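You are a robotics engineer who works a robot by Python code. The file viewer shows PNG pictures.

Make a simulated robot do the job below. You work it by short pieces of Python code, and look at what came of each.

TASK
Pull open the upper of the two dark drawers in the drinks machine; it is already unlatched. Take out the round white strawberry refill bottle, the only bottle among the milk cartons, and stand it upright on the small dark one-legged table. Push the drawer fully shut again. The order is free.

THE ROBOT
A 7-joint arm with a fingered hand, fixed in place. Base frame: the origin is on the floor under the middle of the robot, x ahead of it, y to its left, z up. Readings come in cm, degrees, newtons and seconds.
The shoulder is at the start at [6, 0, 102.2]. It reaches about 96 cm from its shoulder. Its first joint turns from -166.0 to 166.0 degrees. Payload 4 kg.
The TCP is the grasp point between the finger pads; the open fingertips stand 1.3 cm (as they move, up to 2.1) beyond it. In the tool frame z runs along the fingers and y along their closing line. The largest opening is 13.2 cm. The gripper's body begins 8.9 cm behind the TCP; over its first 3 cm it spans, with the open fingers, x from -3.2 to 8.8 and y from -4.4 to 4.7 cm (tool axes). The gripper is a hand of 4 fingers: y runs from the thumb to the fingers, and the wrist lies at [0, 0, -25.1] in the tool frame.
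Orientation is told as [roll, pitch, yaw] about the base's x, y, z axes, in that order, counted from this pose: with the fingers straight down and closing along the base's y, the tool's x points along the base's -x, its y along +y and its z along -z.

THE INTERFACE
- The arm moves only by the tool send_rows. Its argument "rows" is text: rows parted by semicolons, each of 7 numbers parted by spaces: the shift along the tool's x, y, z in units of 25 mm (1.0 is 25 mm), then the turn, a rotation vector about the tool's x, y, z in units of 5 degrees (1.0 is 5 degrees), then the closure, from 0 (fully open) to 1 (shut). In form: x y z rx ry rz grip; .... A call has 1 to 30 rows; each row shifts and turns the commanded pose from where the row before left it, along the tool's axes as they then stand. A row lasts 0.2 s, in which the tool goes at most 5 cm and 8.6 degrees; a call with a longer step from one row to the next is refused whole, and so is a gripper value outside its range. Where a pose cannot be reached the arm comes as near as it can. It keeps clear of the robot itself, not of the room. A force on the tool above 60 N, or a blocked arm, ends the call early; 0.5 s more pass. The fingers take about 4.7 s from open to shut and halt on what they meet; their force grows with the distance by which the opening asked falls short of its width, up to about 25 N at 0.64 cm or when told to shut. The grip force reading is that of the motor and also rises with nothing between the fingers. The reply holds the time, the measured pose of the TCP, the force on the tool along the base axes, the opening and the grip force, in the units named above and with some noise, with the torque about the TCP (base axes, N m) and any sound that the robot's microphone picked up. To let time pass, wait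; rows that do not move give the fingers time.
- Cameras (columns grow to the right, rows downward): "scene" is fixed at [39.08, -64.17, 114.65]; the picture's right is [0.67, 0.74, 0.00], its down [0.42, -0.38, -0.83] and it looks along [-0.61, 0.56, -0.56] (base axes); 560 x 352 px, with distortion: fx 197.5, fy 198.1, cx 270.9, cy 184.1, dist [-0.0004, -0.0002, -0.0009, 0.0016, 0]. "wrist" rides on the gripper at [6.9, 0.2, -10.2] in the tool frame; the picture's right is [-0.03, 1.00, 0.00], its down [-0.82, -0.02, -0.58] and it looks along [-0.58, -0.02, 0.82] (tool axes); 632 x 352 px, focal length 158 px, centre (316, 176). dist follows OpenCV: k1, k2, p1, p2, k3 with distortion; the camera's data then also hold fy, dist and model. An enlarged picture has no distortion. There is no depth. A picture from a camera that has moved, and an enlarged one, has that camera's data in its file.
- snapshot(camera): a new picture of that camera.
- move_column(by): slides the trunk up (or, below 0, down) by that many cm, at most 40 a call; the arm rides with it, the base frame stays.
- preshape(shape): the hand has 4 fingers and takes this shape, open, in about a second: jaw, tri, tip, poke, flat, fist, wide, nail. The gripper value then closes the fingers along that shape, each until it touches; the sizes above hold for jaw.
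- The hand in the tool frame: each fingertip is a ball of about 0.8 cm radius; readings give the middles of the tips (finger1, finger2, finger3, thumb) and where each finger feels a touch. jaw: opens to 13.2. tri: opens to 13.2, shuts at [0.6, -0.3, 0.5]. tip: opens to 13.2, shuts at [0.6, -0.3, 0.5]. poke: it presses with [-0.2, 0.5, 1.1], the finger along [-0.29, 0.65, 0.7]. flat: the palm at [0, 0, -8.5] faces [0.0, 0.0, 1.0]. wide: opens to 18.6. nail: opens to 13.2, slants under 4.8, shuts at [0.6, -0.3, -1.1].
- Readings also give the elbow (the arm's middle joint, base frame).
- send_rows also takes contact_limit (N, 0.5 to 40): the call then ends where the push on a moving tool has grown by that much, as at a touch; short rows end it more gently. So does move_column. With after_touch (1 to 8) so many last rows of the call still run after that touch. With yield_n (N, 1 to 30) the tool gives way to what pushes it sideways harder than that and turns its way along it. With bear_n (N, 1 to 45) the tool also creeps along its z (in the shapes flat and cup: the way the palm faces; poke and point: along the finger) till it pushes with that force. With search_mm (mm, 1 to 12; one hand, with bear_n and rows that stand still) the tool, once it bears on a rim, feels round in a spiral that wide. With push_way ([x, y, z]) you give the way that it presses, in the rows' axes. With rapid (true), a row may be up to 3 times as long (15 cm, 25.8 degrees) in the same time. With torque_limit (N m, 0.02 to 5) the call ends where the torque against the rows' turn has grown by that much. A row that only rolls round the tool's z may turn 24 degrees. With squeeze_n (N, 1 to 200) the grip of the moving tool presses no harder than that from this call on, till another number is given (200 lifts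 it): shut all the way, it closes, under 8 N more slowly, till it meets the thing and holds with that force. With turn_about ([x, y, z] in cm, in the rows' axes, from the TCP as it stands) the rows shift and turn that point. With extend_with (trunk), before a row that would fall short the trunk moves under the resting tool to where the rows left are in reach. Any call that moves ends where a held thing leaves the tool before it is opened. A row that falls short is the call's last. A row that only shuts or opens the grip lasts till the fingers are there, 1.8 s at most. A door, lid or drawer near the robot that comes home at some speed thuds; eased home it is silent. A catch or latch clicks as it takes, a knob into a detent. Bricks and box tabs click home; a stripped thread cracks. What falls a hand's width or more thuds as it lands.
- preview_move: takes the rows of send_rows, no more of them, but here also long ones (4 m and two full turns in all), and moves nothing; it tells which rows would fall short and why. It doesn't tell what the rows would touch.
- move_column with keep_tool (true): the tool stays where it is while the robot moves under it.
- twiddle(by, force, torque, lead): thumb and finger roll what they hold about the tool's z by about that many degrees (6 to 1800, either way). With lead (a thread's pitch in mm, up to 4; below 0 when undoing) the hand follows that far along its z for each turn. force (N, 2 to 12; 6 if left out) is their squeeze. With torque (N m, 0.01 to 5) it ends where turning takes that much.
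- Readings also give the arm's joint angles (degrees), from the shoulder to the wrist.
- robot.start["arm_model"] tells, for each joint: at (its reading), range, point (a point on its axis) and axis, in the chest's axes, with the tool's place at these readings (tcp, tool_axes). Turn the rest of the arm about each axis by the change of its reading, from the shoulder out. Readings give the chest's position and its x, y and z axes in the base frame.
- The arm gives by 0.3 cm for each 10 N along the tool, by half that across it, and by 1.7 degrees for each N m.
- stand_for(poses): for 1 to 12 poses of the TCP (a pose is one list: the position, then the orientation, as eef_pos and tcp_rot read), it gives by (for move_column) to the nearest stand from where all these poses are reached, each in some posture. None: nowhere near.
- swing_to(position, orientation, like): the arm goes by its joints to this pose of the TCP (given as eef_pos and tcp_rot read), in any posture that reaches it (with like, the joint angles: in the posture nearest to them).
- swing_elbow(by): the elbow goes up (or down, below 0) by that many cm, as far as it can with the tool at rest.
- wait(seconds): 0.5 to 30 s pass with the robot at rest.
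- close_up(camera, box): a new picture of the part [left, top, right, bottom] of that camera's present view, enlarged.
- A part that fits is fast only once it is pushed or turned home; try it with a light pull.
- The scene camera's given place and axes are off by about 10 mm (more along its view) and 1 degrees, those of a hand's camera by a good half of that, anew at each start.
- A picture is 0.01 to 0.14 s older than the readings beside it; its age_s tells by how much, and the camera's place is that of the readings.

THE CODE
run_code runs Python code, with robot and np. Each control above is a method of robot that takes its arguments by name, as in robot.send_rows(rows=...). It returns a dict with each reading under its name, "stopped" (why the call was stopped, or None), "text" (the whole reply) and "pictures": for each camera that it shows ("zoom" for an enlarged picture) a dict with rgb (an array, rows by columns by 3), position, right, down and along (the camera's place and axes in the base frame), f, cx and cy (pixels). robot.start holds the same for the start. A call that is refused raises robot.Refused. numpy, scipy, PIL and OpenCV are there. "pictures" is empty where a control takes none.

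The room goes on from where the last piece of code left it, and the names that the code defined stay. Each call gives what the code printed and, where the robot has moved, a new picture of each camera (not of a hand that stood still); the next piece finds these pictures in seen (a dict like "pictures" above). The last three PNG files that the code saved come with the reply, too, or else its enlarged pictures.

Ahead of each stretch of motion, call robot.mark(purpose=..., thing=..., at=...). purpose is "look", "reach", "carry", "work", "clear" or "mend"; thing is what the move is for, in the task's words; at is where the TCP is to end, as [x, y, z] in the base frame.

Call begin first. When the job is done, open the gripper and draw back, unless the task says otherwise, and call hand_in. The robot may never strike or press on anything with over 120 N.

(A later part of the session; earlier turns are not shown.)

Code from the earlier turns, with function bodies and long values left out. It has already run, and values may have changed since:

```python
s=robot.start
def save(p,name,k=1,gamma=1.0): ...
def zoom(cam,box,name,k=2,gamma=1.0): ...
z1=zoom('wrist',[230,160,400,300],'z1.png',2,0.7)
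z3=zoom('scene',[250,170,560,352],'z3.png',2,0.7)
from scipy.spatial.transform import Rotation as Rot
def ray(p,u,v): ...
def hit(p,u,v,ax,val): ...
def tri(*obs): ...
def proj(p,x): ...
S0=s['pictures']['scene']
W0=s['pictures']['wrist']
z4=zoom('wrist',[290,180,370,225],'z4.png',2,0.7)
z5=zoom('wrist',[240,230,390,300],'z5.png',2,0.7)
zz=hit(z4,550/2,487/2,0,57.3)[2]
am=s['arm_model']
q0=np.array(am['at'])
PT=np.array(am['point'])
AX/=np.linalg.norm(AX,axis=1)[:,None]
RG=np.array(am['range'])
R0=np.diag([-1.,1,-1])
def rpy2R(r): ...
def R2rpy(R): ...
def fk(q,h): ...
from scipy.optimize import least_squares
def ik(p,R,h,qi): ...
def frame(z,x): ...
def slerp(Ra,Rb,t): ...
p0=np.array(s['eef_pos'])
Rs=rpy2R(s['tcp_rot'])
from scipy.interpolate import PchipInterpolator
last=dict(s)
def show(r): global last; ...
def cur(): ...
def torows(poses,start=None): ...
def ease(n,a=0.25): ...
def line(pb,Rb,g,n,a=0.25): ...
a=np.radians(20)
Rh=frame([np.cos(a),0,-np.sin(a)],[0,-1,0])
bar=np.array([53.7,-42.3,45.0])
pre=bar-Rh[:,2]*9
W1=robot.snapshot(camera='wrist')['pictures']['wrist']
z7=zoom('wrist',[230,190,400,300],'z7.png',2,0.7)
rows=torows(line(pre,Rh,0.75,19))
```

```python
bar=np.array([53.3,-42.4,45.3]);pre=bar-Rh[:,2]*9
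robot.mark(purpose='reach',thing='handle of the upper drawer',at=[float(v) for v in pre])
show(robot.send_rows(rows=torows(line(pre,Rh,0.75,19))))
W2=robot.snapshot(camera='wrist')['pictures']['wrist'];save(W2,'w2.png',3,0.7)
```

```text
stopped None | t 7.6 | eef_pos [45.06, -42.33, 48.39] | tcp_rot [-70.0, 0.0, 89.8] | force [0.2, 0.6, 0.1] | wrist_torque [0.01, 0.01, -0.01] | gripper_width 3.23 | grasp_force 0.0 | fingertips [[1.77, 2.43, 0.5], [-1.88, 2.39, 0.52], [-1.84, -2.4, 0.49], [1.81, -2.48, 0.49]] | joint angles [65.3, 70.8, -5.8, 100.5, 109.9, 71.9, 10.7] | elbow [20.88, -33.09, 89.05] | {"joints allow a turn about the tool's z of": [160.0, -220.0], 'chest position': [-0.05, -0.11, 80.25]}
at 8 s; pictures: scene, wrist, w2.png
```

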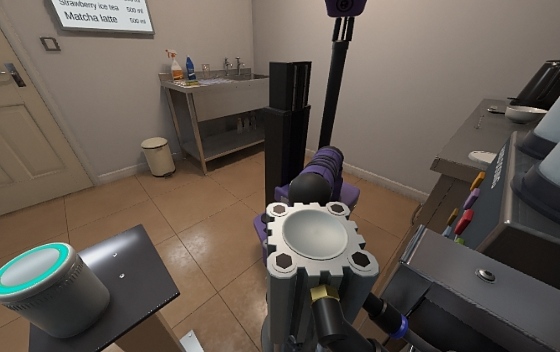

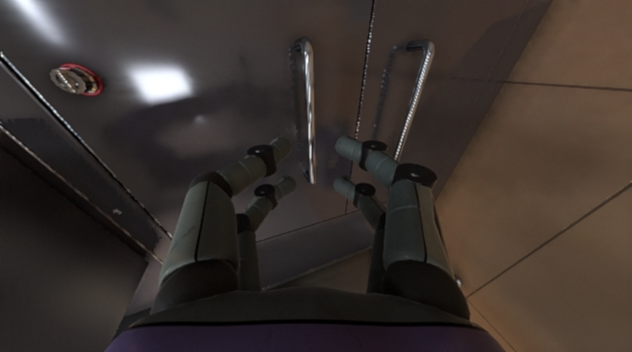

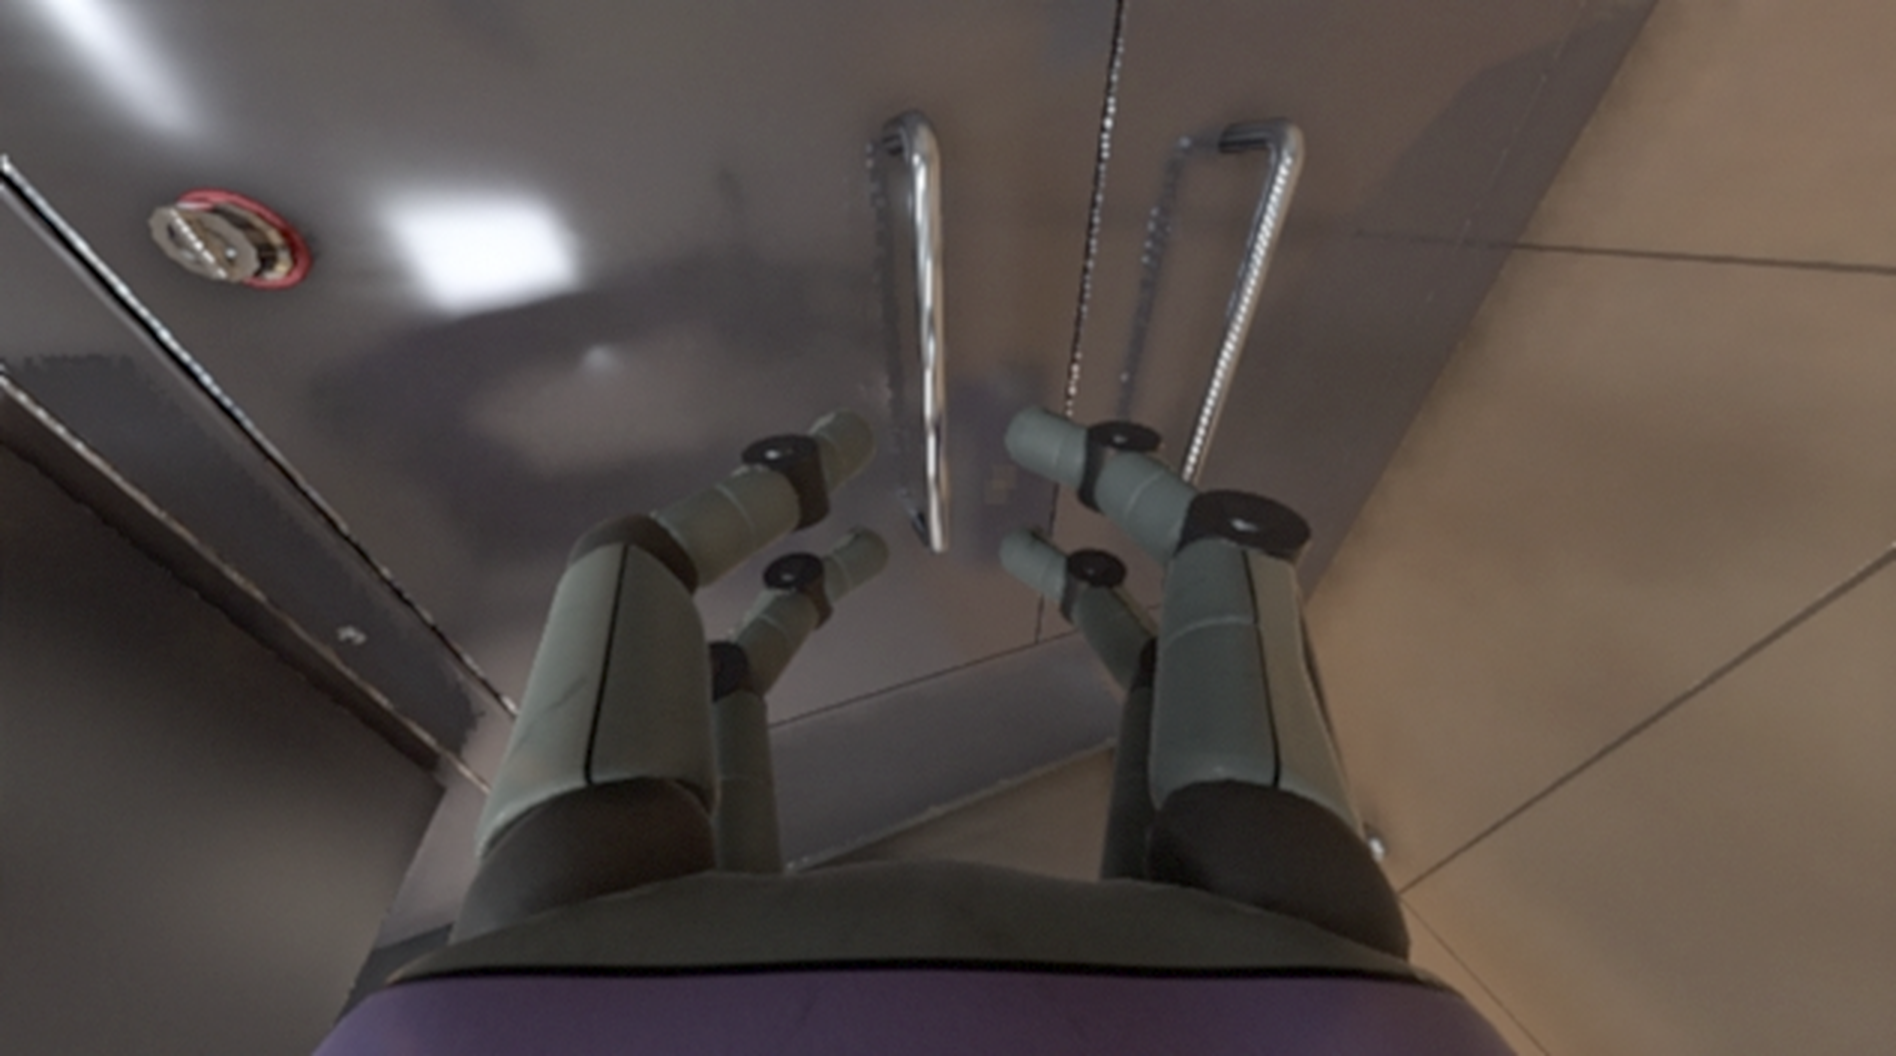

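```python
z8=zoom('wrist',[200,25,440,205],'z8.png',2,0.7)
pc,Rc=cur()
print([ (proj(W2,pc+Rc@np.array(f))*3).round() for f in last['fingertips']])
print([ (proj(z8,pc+Rc@np.array(f))*2).round() for f in last['fingertips']])
print('bar L',tri((z4,305/2,420/2),(z7,583/2,346/2),(W2,917/3,133/3)))
print('bar R',tri((z4,798/2,415/2),(z7,833/2,343/2),(W2,938/3,543/3)))
print('foot L',tri((z4,300/2,490/2),(z7,580/2,374/2),(W2,893/3,141/3)))
print('corner R',tri((z4,1157/2,294/2),(z7,1011/2,254/2),(W2,1037/3,642/3)))
print('lock',tri((z5,609/2,170/2),(W2,203/3,243/3)))
print('low bar L',tri((z4,320/2,118/2),(z7,594/2,158/2),(W2,1288/3,135/3)))
```

```text
z8.png (352, 632, 3) {'position': array([ 35.32, -49.15,  51.74]), 'right': array([-0.34,  0.03, -0.94]), 'down': array([-0.53,  0.82,  0.22]), 'along': array([ 0.77,  0.57, -0.27]), 'f': 309.1, 'cx': 308.2, 'cy': 295.3, 'age_s': 0.091}
[array([1044.,  442.]), array([1031.,  557.]), array([867., 560.]), array([846., 445.])]
[array([742., 479.]), array([725., 629.]), array([511., 632.]), array([483., 483.])]
bar L (array([ 51.96, -50.72,  46.49]), [0.09, 0.19, 0.13])
bar R (array([ 53.83, -34.04,  45.44]), [0.47, 0.22, 0.61])
foot L (array([ 55.74, -51.03,  46.21]), [0.12, 0.26, 0.3])
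corner R (array([ 57.7 , -18.53,  35.92]), [0.49, 0.24, 0.69])
lock (array([ 55.81, -48.72,  65.31]), [0.11, 0.11])
low bar L (array([ 54.73, -50.91,  28.15]), [0.67, 0.13, 0.79])
at 8 s; pictures: z8.png
```

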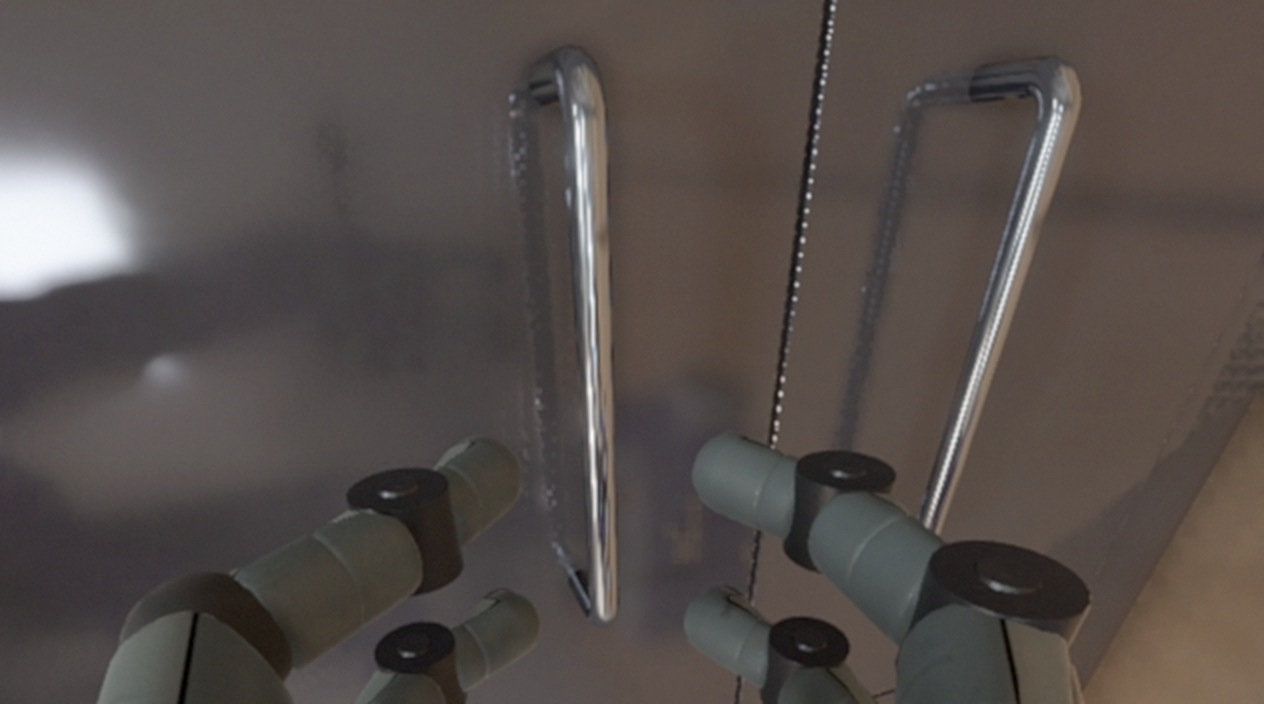

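```python
# nominal mount
Cn=Rc.T@np.c_[W2['right'],W2['down'],W2['along']];tn=Rc.T@(W2['position']-pc);print(Cn,tn)
def corr(p,x):
    C=np.c_[p['right'],p['down'],p['along']];C2=C@Rot.from_rotvec(np.radians(x[:3])).as_matrix()
    q=dict(p);q['right'],q['down'],q['along']=C2.T;q['position']=p['position']+C@x[3:6];return q
F={'barL':[(z4,305/2,420/2),(z7,583/2,346/2),(z8,579/2,76/2)],
'barR':[(z4,798/2,415/2),(z7,833/2,343/2),(z8,603/2,610/2)],
'footL':[(z4,300/2,490/2),(z7,580/2,374/2),(z8,546/2,85/2)],
'cR':[(z4,1157/2,294/2),(z7,1011/2,254/2),(W2,1037/3,642/3)],
'cL':[(z1,375/2,201/2),(z7,230/2,261/2)],
'lock':[(z5,609/2,170/2),(W2,203/3,243/3)],
'screwR':[(z5,905/2,301/2),(W2,351/3,634/3)],
'lbarL':[(z4,322/2,120/2),(z7,594/2,158/2),(z8,1057/2,80/2)],
'estop':[(W0,1181/3,306/3),(W1,1253/3,343/3)],
'tscrew':[(W0,574/3,355/3),(W1,114/3,560/3),(S0,366/3,827/3)],
'tscrew2':[(W0,514/3,223/3),(S0,345/3,764/3)],
'tc1':[(S0,427/3,674/3),(W0,590/3,39/3)],
'tc2':[(S0,538/3,881/3),(W0,740/3,505/3)],
'tile':[(W0,949/3,87/3),(W1,950/3,58/3)]}
K=[(z8,u/2,v/2,pc+Rc@np.array(f)) for (u,v),f in zip([(732,473),(717,620),(506,623),(481,477)],last['fingertips'])]
K+=[(W0,u/3,v/3,p0+Rs@np.array(f)) for (u,v),f in zip([(1238,439),(1195,553),(697,562),(650,447)],s['fingertips'])]
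def isS(p): return abs(p['position'][2]-114.65)<1e-6 and abs(p['position'][0]-39.08)<1e-6
def BA():
    names=list(F);X0=np.concatenate([tri(*F[n])[0] for n in names])
    def res(x):
        X=dict(zip(names,x[12:].reshape(-1,3)));r=[x[:3]/.6,x[3:6]/.5,x[6:9]/1,x[9:12]/1]
        for n in names:
            for p,u,v in F[n]: r.append((proj(corr(p,x[6:12] if isS(p) else x[:6]),X[n])-[u,v])/p['f']/0.003)
        for p,u,v,P in K: r.append((proj(corr(p,x[6:12] if isS(p) else x[:6]),P)-[u,v])/p['f']/0.008)
        r.append([X['tile'][2]/.2,(X['barL'][2]-X['barR'][2])/.05,(X['barL'][2]-X['footL'][2])/.1,(X['cL'][2]-X['cR'][2])/.05,(X['barL'][0]-X['lbarL'][0])/.1,(X['barL'][1]-X['lbarL'][1])/.1])
        return np.concatenate(r)
    o=least_squares(res,np.r_[np.zeros(12),X0],loss='soft_l1')
    print(o.cost,o.x[:12]);X=dict(zip(names,o.x[12:].reshape(-1,3)))
    for n in names: print(n,X[n])
    return o.x[:6],o.x[6:12],X
xw,xs,X=BA()
def C(p): return corr(p,xs if isS(p) else xw)
```

```text
[[-0.02 -0.82 -0.58]
 [ 1.   -0.02 -0.01]
 [-0.   -0.58  0.82]] [  6.85   0.18 -10.28]
8.05022740120362 [-0.58 -0.02 -0.45  0.09  0.07 -0.31  0.2   0.23 -0.22  0.39 -0.08  0.23]
barL [ 54.75 -50.77  45.67]
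barR [ 54.59 -33.58  45.66]
footL [ 58.22 -50.84  45.66]
cR [ 57.87 -18.2   36.32]
cL [ 58.15 -79.09  36.33]
lock [ 56.43 -48.43  66.1 ]
screwR [ 57.85 -33.51  72.4 ]
lbarL [ 54.75 -50.77  29.34]
estop [ 6.17 -9.29 24.73]
tscrew [ -1.2  -71.15  73.28]
tscrew2 [ -8.8  -71.26  73.02]
tc1 [-16.48 -63.6   72.23]
tc2 [ 11.12 -63.29  73.16]
tile [-23.14 -45.41  -0.01]
at 8 s; pictures: none, as the robot has not moved
```

```python
bar=np.array([54.6,-42.2,45.66])
robot.mark(purpose='reach',thing='handle of the upper drawer',at=[float(v) for v in bar+Rh[:,2]*0.8])
show(robot.send_rows(rows=torows(line(bar-Rh[:,2]*0.7,Rh,0.75,6))))
W3=robot.snapshot(camera='wrist')['pictures']['wrist'];save(W3,'w3.png',3,0.7)
z9=zoom('wrist',[200,80,440,260],'z9.png',2,0.7)
print(proj(C(z9),X['barR'])*2,proj(C(W3),X['barL'])*3,proj(C(W3),X['lbarL'])*3,proj(C(W3),X['cR'])*3)
```

```text
stopped None | t 9.2 | eef_pos [53.84, -42.25, 45.86] | tcp_rot [-70.0, 0.0, 90.0] | force [0.7, 0.0, -0.1] | wrist_torque [0.01, 0.01, 0.01] | gripper_width 3.23 | grasp_force 0.0 | fingertips [[1.77, 2.43, 0.5], [-1.88, 2.39, 0.52], [-1.84, -2.4, 0.49], [1.81, -2.48, 0.49]] | joint angles [58.5, 76.2, -2.2, 89.3, 115.5, 65.0, 15.0] | elbow [25.19, -31.63, 85.53] | {"joints allow a turn about the tool's z of": [160.0, -220.0], 'chest position': [-0.05, -0.11, 80.26]}
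z9.png (352, 632, 3) {'position': array([ 44.27, -49.12,  49.13]), 'right': array([-0.34,  0.03, -0.94]), 'down': array([-0.54,  0.82,  0.22]), 'along': array([ 0.77,  0.58, -0.26]), 'f': 309.1, 'cx': 308.2, 'cy': 187.7, 'age_s': 0.081}
[616.51 583.09] [925.64  77.18] [1512.9    99.98] [1065.57  745.83]
at 9 s; pictures: scene, wrist, w3.png, z9.png
```

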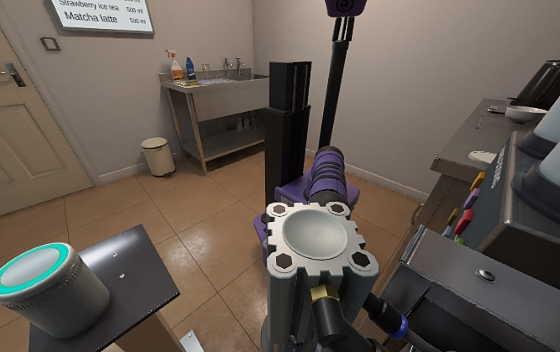

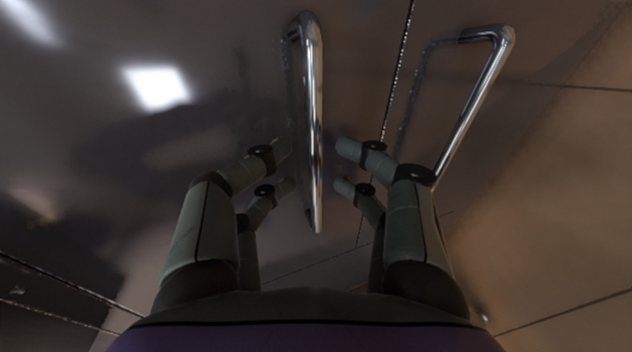

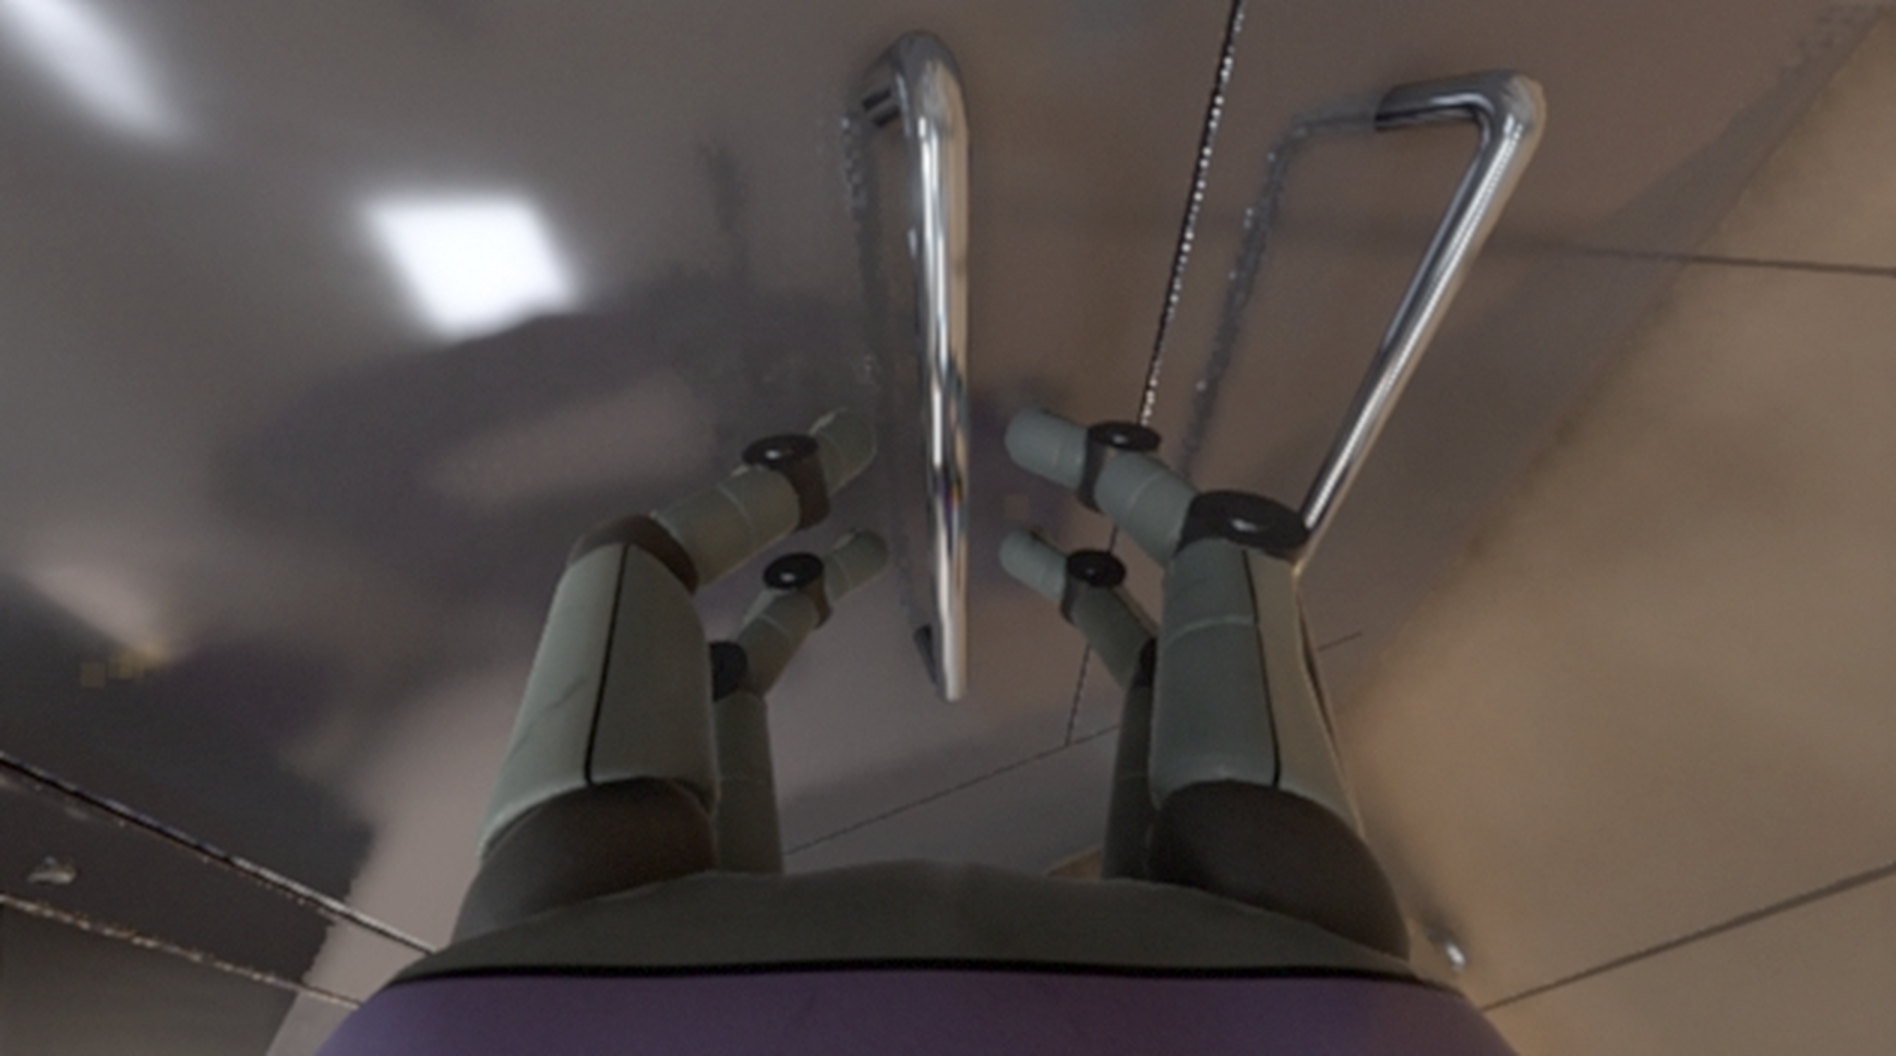

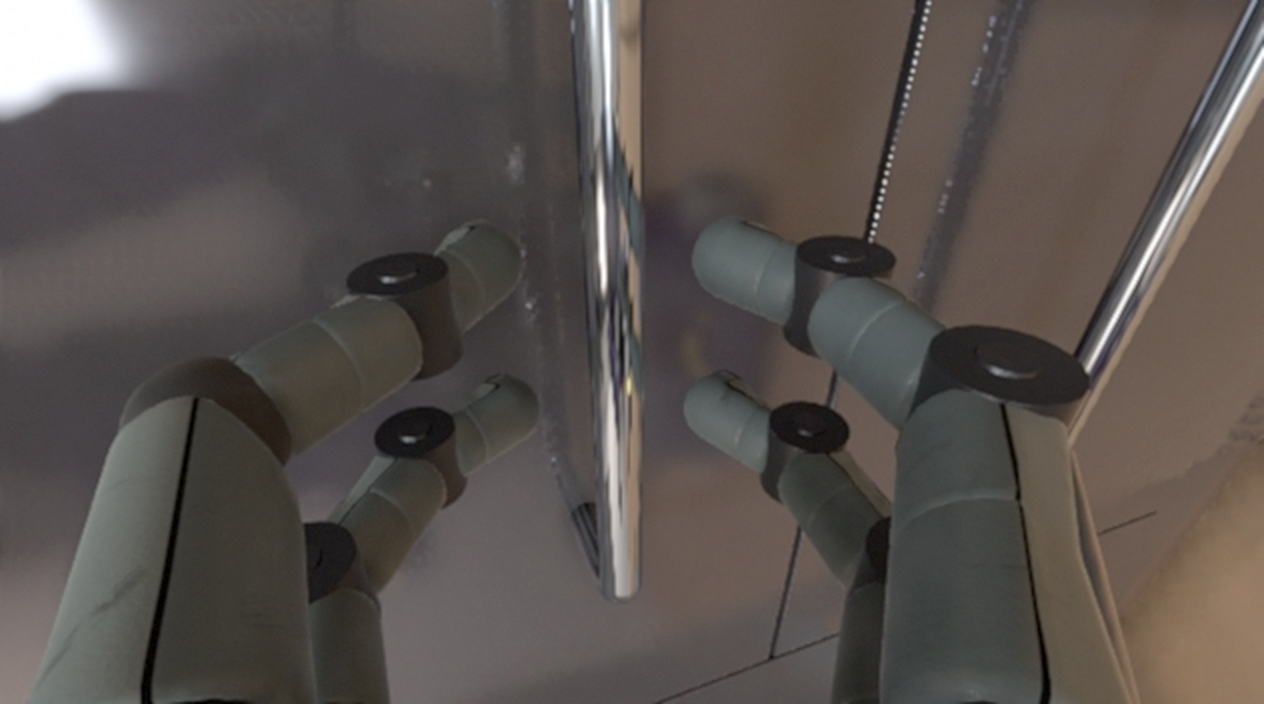

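```python
bar=np.array([54.65,-42.2,45.64])
show(robot.send_rows(rows=torows(line(bar+Rh[:,2]*0.8,Rh,0.78,3)),contact_limit=4))
if not last['stopped']:
    show(robot.send_rows(rows='0 0 0 0 0 0 1'))
    print(last['text'])
```

```text
stopped None | t 10.4 | eef_pos [55.45, -42.14, 45.32] | tcp_rot [-70.0, 0.0, 90.0] | force [-0.2, 0.7, -0.5] | wrist_torque [0.02, 0.0, -0.02] | gripper_width 2.84 | grasp_force 0.0 | fingertips [[1.75, 2.19, 0.47], [-1.75, 2.16, 0.56], [-1.81, -2.25, 0.48], [1.84, -2.16, 0.52]] | joint angles [57.4, 77.3, -1.5, 87.0, 116.3, 63.6, 15.6] | elbow [25.64, -31.15, 84.61] | {"joints allow a turn about the tool's z of": [160.0, -220.0], 'chest position': [-0.05, -0.11, 80.26]}
stopped None | t 11.9 | eef_pos [55.44, -42.14, 45.28] | tcp_rot [-70.0, 0.0, 89.9] | force [0.4, 0.5, 0.3] | wrist_torque [0.03, 0.0, -0.01] | gripper_width 0.0 | grasp_force 10.7 | fingertips [[1.79, 0.46, 0.53], [-1.8, 0.59, 0.61], [-1.77, -0.59, 0.54], [1.79, -0.66, 0.48]] | joint angles [57.5, 77.4, -1.5, 87.0, 116.3, 63.6, 15.6] | elbow [25.64, -31.15, 84.61] | {'mean force': [0.23, 0.08, -0.28], "joints allow a turn about the tool's z of": [160.0, -220.0], 'chest position': [-0.04, -0.11, 80.26]}
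t: 11.9
eef_pos: [55.44, -42.14, 45.28]
tcp_rot: [-70.0, 0.0, 89.9]
force: [0.4, 0.5, 0.3]
mean force: [0.23, 0.08, -0.28]
wrist_torque: [0.03, 0.0, -0.01]
gripper_width: 0.0
grasp_force: 10.7
shape: jaw
fingertips: [[1.79, 0.46, 0.53], [-1.8, 0.59, 0.61], [-1.77, -0.59, 0.54], [1.79, -0.66, 0.48]]
joint angles: [57.5, 77.4, -1.5, 87.0, 116.3, 63.6, 15.6]
elbow: [25.64, -31.15, 84.61]
joints allow a turn about the tool's z of: [160.0, -220.0]
trunk travel left (down, up): [-24.7, 34.3]
chest position: [-0.04, -0.11, 80.26]
chest axes: [[1.0, -0.0001, -0.0002], [0.0001, 1.0, 0.0001], [0.0002, -0.0001, 1.0]]
at 12 s; pictures: scene, wrist
```

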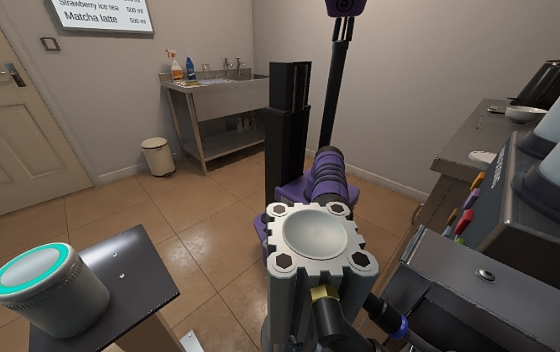

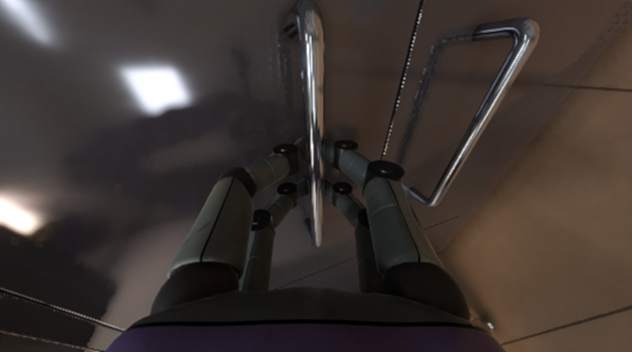

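```python
pg=cur()[0].copy();Wshut=seen['wrist']
print(robot.preview_move(rows=torows(line(pg+[-42,0,0],Rh,1,20)))['text'])
robot.mark(purpose='work',thing='upper drawer',at=[float(v) for v in pg+[-23,0,0]])
show(robot.send_rows(rows=torows(line(pg+[-23,0,0],Rh,1,18,0.3))))
W4=robot.snapshot(camera='wrist')['pictures']['wrist'];save(W4,'w4.png',2,0.7)
```

```text
every row is in reach
fingertips at the last pose, as now bent (base frame): [[13.7, -44.1, 44.7], [13.7, -40.5, 44.5], [14.1, -40.5, 45.6], [14.1, -44.1, 45.6]]
stopped None | t 15.8 | eef_pos [32.81, -42.25, 45.47] | tcp_rot [-70.2, -0.1, 90.5] | force [5.2, -0.1, -0.7] | wrist_torque [0.0, 0.03, 0.08] | gripper_width 0.0 | grasp_force 24.8 | fingertips [[1.84, 0.21, 0.43], [-1.82, 0.54, 0.56], [-1.78, -0.46, 0.62], [1.82, -0.38, 0.37]] | joint angles [74.9, 75.7, -12.6, 101.8, 100.4, 81.7, 5.4] | elbow [14.7, -35.63, 85.91] | {"joints allow a turn about the tool's z of": [160.0, -190.0], 'chest position': [-0.04, -0.11, 80.26]}
at 16 s; pictures: scene, wrist, w4.png
```

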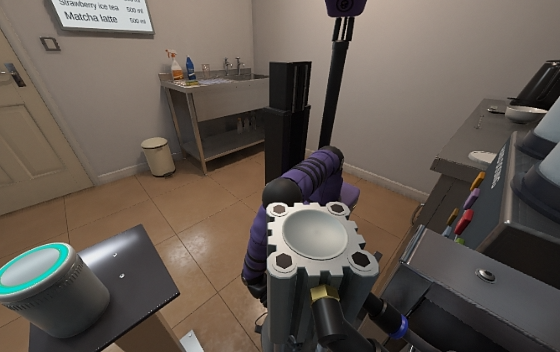

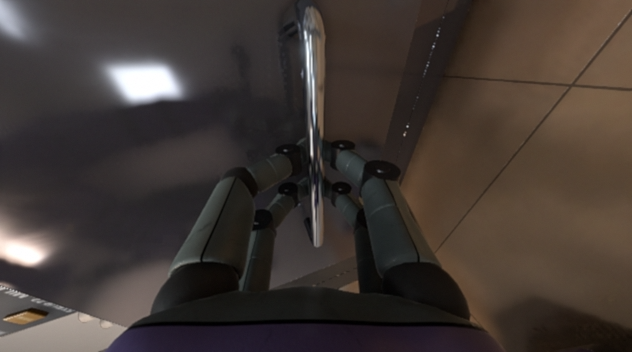

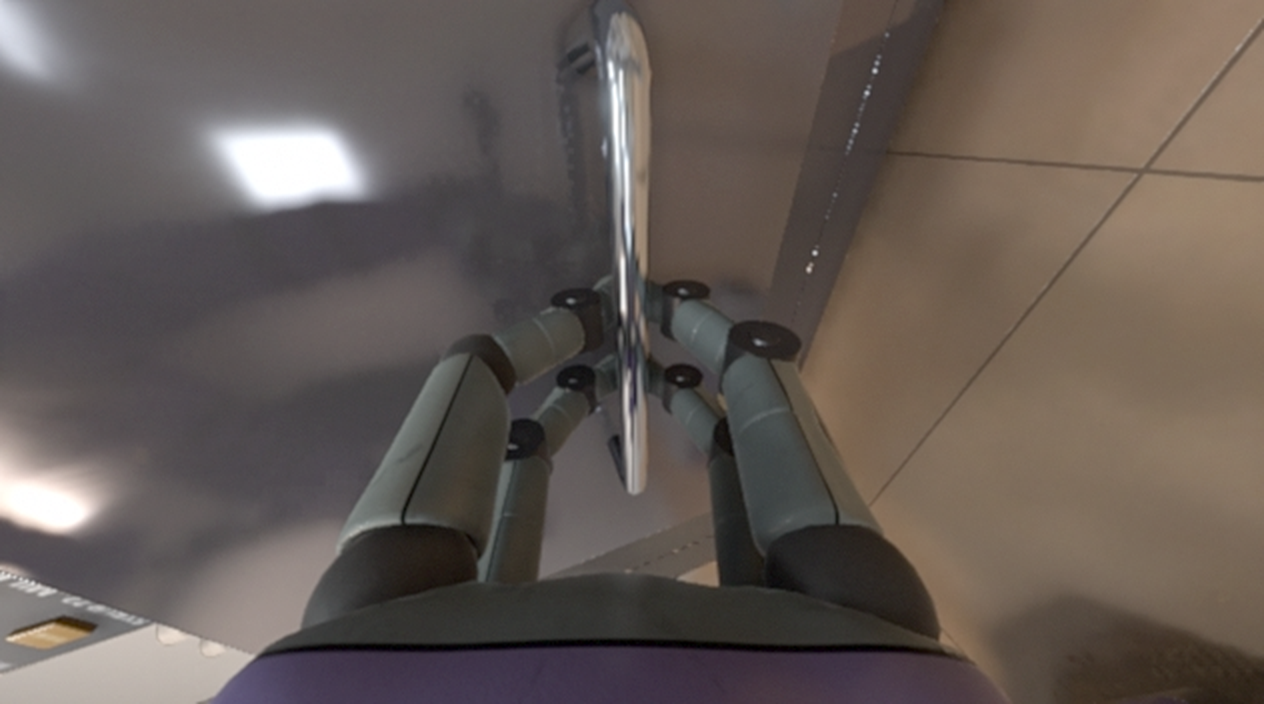

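```python
robot.mark(purpose='work',thing='upper drawer',at=[float(v) for v in pg+[-41,0,0]])
pa=pg+[-23,0,0]
show(robot.send_rows(rows=torows([(pa+np.array([-18,0,0])*t,Rh,1) for t in np.linspace(0,1,10)[1:]],start=(pa,Rh)),contact_limit=10))
S5=robot.snapshot(camera='scene')['pictures']['scene'];save(S5,'s5.png',3,0.7)
```

```text
stopped stopped in row 7: the force on the tool changed by as much as was asked; the commanded pose now lies on the row's line, as far along as the tool got | t 21.4 | eef_pos [21.45, -42.22, 45.25] | tcp_rot [-70.3, -0.2, 90.6] | force [4.8, 0.6, -0.3] | wrist_torque [0.0, 0.02, 0.09] | gripper_width 0.0 | grasp_force 25.3 | fingertips [[1.84, 0.21, 0.43], [-1.8, 0.55, 0.49], [-1.83, -0.25, 0.53], [1.8, -0.46, 0.47]] | joint angles [84.3, 77.5, -19.7, 100.3, 90.5, 89.5, 3.2] | elbow [8.43, -36.75, 84.77] | {"joints allow a turn about the tool's z of": [160.0, -170.0], 'chest position': [-0.03, -0.01, 80.27], 'stopped in row 7': "the force on the tool changed by as much as was asked; the commanded pose now lies on the row's line, as far along as the tool got"}
at 21 s; pictures: scene, wrist, s5.png
```

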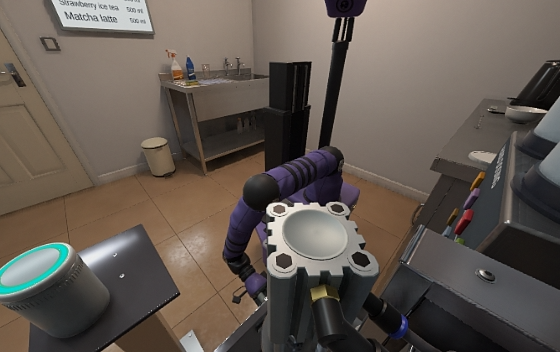

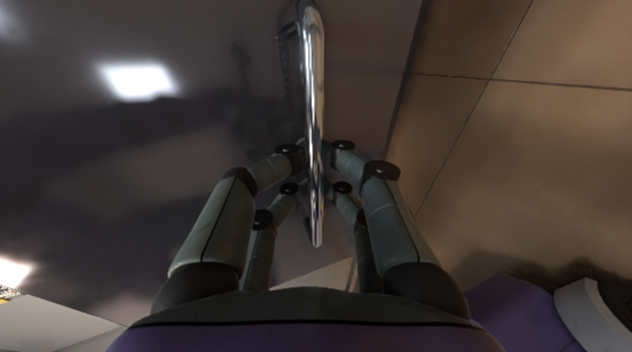

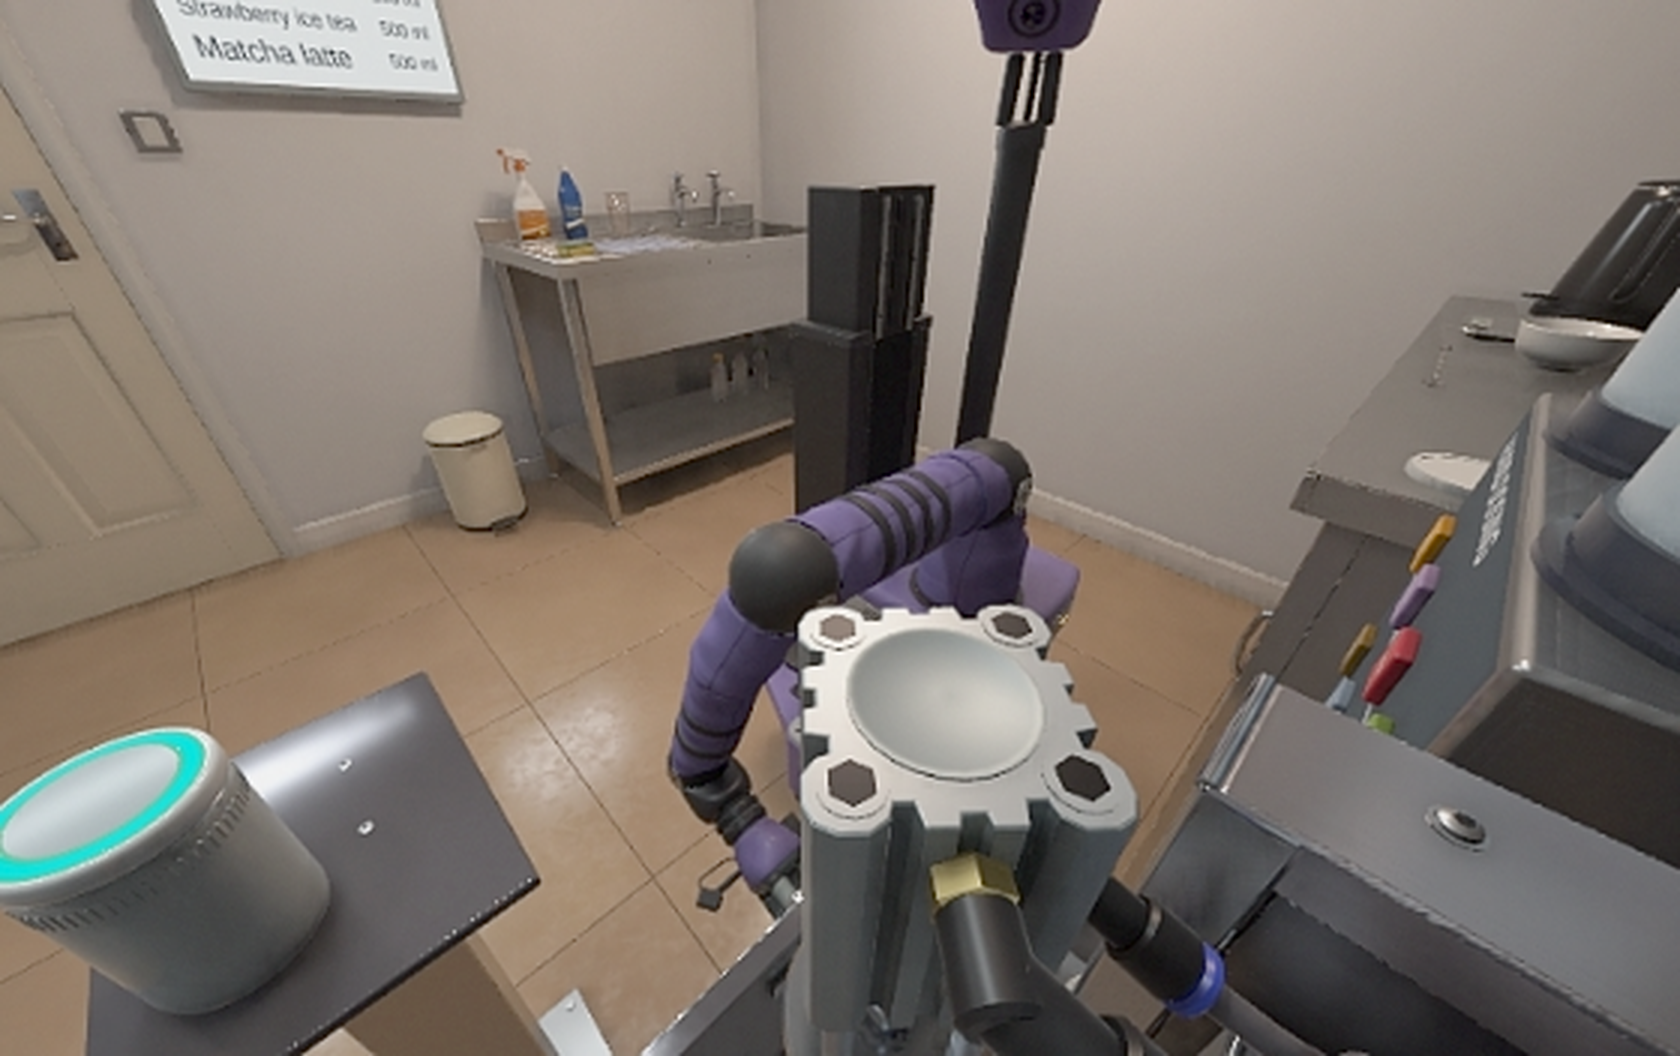

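```python
za=zoom('scene',[200,280,330,352],'za.png',2,0.6)
zb=zoom('scene',[320,270,450,352],'zb.png',2,0.6)
print(hit(C(S5),643/3,1054/3,2,69.5),hit(C(S5),803/3,897/3,2,69.5))
zc=zoom('wrist',[0,230,200,352],'zc.png',2,0.7)
```

```text
za.png (350, 560, 3) {'position': array([ 39.08, -64.17, 114.65]), 'right': array([0.67, 0.74, 0.  ]), 'down': array([ 0.42, -0.38, -0.83]), 'along': array([-0.61,  0.56, -0.56]), 'f': 848.0, 'cx': 306.5, 'cy': -391.4, 'age_s': 0.09}
zb.png (350, 560, 3) {'position': array([ 39.08, -64.17, 114.65]), 'right': array([0.67, 0.74, 0.  ]), 'down': array([ 0.42, -0.38, -0.83]), 'along': array([-0.61,  0.56, -0.56]), 'f': 842.5, 'cx': -205.2, 'cy': -365.5, 'age_s': 0.09}
[ 23.06 -62.57  69.5 ] [ 22.75 -49.39  69.5 ]
zc.png (352, 632, 3) {'position': array([ 11.78, -49.17,  48.5 ]), 'right': array([-0.34,  0.02, -0.94]), 'down': array([-0.55,  0.81,  0.22]), 'along': array([ 0.77,  0.59, -0.26]), 'f': 456.0, 'cx': 911.7, 'cy': -155.8, 'age_s': 0.093}
at 21 s; pictures: za.png, zb.png, zc.png
```

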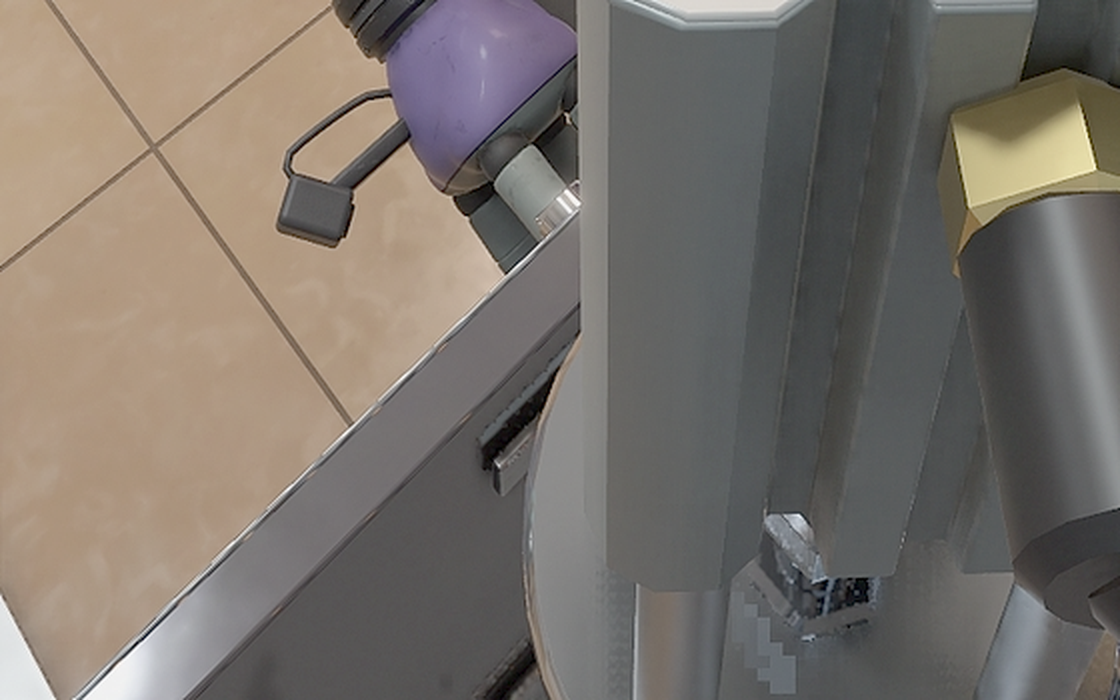

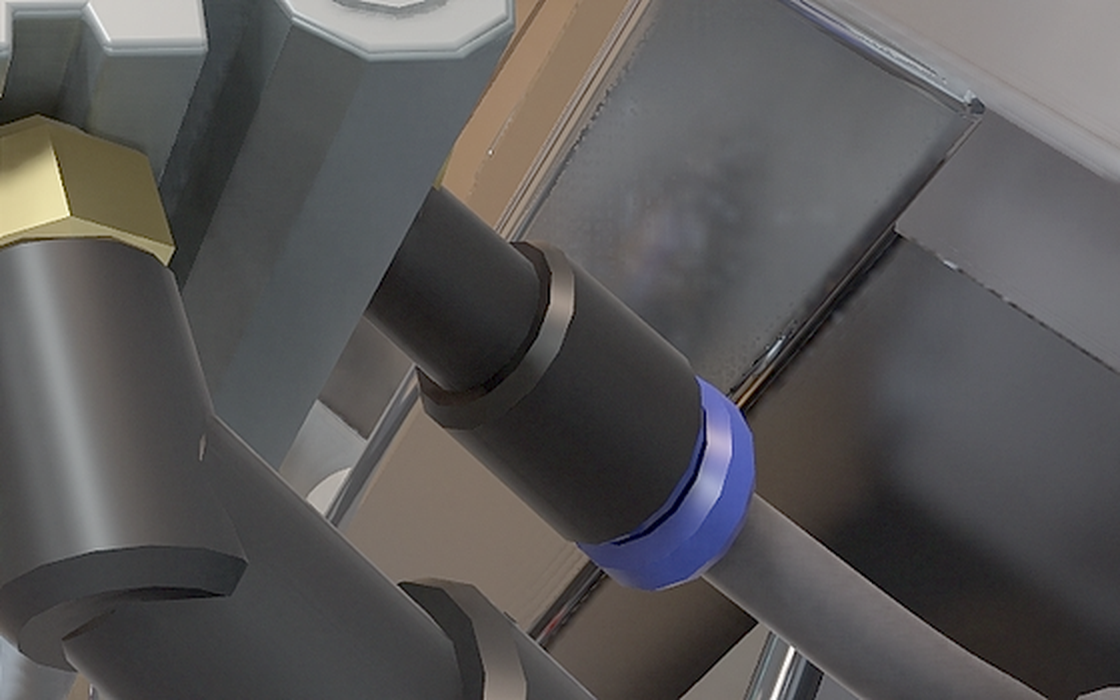

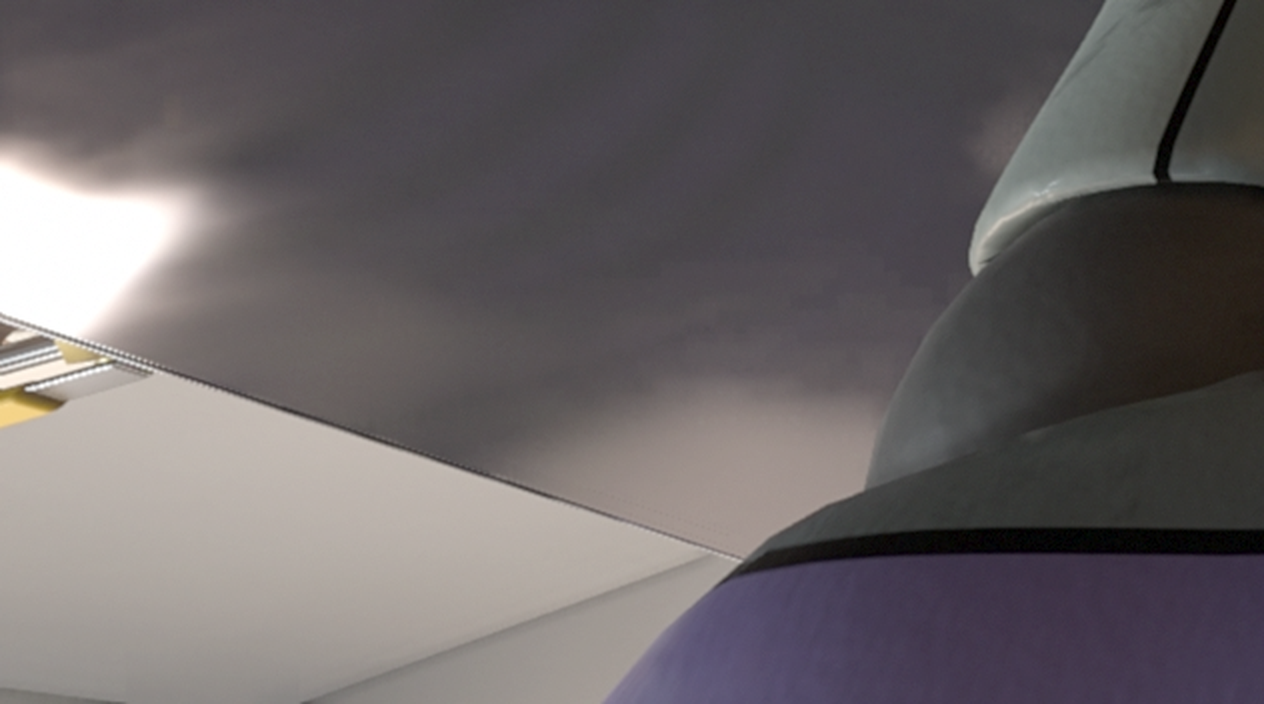

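```python
def path(wps,step=3.5,deg=6.5,a=0.2,start=None):
    pa,Ra=start or cur();g0=wps[0][2]
    P=np.array([pa]+[w[0] for w in wps],float);Rl=[Ra]+[w[1] for w in wps];G=[g0]+[w[2] for w in wps]
    d=[max(np.linalg.norm(P[i+1]-P[i])/step,np.degrees(Rot.from_matrix(Rl[i].T@Rl[i+1]).magnitude())/deg) for i in range(len(wps))]
    u=np.r_[0,np.cumsum(d)];Rm=Rl[len(Rl)//2]
    fp=PchipInterpolator(u,P);fr=PchipInterpolator(u,[Rot.from_matrix(Rm.T@R).as_rotvec() for R in Rl])
    n=int(np.ceil(u[-1]/(1-a)))
    return [(fp(t),Rm@Rot.from_rotvec(fr(t)).as_matrix(),float(np.interp(t,u,G))) for t in ease(n,a)*u[-1]]
def sim(ps,h=None,every=3):
    q=np.array(last['joint angles']);h=h or last['chest position'][2]
    for i,(p,R,g) in enumerate(ps):
        q,e=ik(p,R,h,q)
        if i%every==0 or i==len(ps)-1:
            pts=fk(q,h)[2];print(i,p.round(1),round(g,2),q.round(),round(e,2),'elbow',pts[3].round(),'wrist',pts[5].round())
pc,Rc=cur();popen=pc.copy()
Rl=frame([0.15,-0.3,-0.94],[0,-1,0])
ps=path([(pc-Rh[:,2]*4.5,Rh,0.75),([14.5,-42.5,60],slerp(Rh,Rl,0.35),0.6),([17,-43,74],slerp(Rh,Rl,0.75),0.45),([29,-44,76.5],Rl,0.35)])
print(len(ps));sim(ps);print(robot.preview_move(rows=torows(ps))['text'])
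```

```text
16
0 [ 20.8 -42.2  45.4] 0.75 [ 85.  78. -20. 100.  90.  90.   3.] 0.0 elbow [  8. -37.  85.] wrist [ -3. -42.  54.]
3 [ 15.9 -42.3  49.6] 0.71 [ 87.  71. -25. 105.  86.  91.   3.] 0.0 elbow [  7. -36.  89.] wrist [ -7. -42.  59.]
6 [ 14.5 -42.5  60.8] 0.59 [ 72.  46. -39. 121.  82.  77.  11.] 0.0 elbow [ 12. -28. 104.] wrist [ -4. -40.  78.]
9 [ 16.1 -42.9  72.3] 0.48 [ 46.  22. -55. 123.  64.  56.  39.] 0.0 elbow [ 15. -13. 114.] wrist [  4. -38.  94.]
12 [ 22.8 -43.5  76. ] 0.39 [ 17.  19. -67. 118.  44.  43.  72.] 0.0 elbow [ 18.  -7. 115.] wrist [ 17. -37.  99.]
15 [ 29.  -44.   76.5] 0.35 [  7.  26. -70. 111.  40.  45.  85.] 0.0 elbow [ 23.  -6. 113.] wrist [ 25. -36. 100.]
every row is in reach
fingertips at the last pose, as now bent (base frame): [[28.7, -45.9, 76.6], [28.5, -42.5, 75.4], [29.4, -42.5, 75.6], [29.4, -45.9, 76.7]]
at 21 s; pictures: scene, wrist
```

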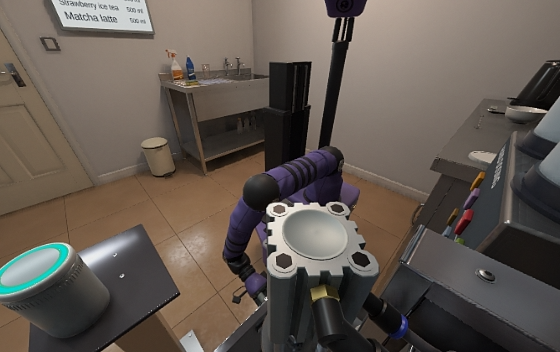

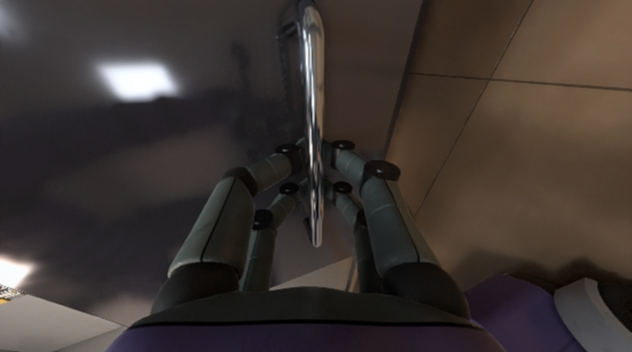

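```python
robot.mark(purpose='clear',thing='handle of the upper drawer',at=[float(v) for v in pc])
show(robot.send_rows(rows='0 0 0 0 0 0 0.77'))
pc,Rc=cur()
ps=path([(pc-Rh[:,2]*4.5,Rh,0.75),([14.5,-42.5,60],slerp(Rh,Rl,0.35),0.6),([17,-43,74],slerp(Rh,Rl,0.75),0.45),([28,-44,76.5],Rl,0.35)],step=3.2,deg=6)
robot.mark(purpose='reach',thing='strawberry refill bottle',at=[28,-44,76.5])
if last['gripper_width']>2.4:
    show(robot.send_rows(rows=torows(ps)))
    W6=robot.snapshot(camera='wrist')['pictures']['wrist'];save(W6,'w6.png',3,0.7)
```

```text
stopped None | t 23.1 | eef_pos [21.47, -42.22, 45.22] | tcp_rot [-70.3, -0.2, 90.6] | force [-0.1, -0.7, -0.6] | wrist_torque [0.0, -0.01, 0.02] | gripper_width 3.16 | grasp_force 0.0 | fingertips [[1.77, 2.43, 0.53], [-1.89, 2.34, 0.54], [-1.79, -2.32, 0.42], [1.8, -2.29, 0.47]] | joint angles [84.3, 77.6, -19.6, 100.3, 90.5, 89.4, 3.2] | elbow [8.43, -36.75, 84.77] | {'mean force': [0.36, 0.12, 0.2], "joints allow a turn about the tool's z of": [160.0, -170.0], 'chest position': [-0.02, -0.01, 80.28]}
stopped None | t 27.2 | eef_pos [27.92, -44.16, 76.67] | tcp_rot [-9.3, 17.7, 86.9] | force [-0.8, 0.2, 0.2] | wrist_torque [0.03, 0.0, 0.04] | gripper_width 8.45 | grasp_force 0.1 | fingertips [[1.8, 4.96, 0.5], [-1.86, 5.12, 0.6], [-1.81, -5.04, 0.49], [1.73, -5.0, 0.51]] | joint angles [9.2, 23.5, -67.3, 112.1, 36.0, 42.8, 87.4] | elbow [21.49, -6.09, 113.52] | {"joints allow a turn about the tool's z of": [110.0, -290.0], 'chest position': [-0.02, -0.0, 80.25]}
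at 27 s; pictures: scene, wrist, w6.png
```

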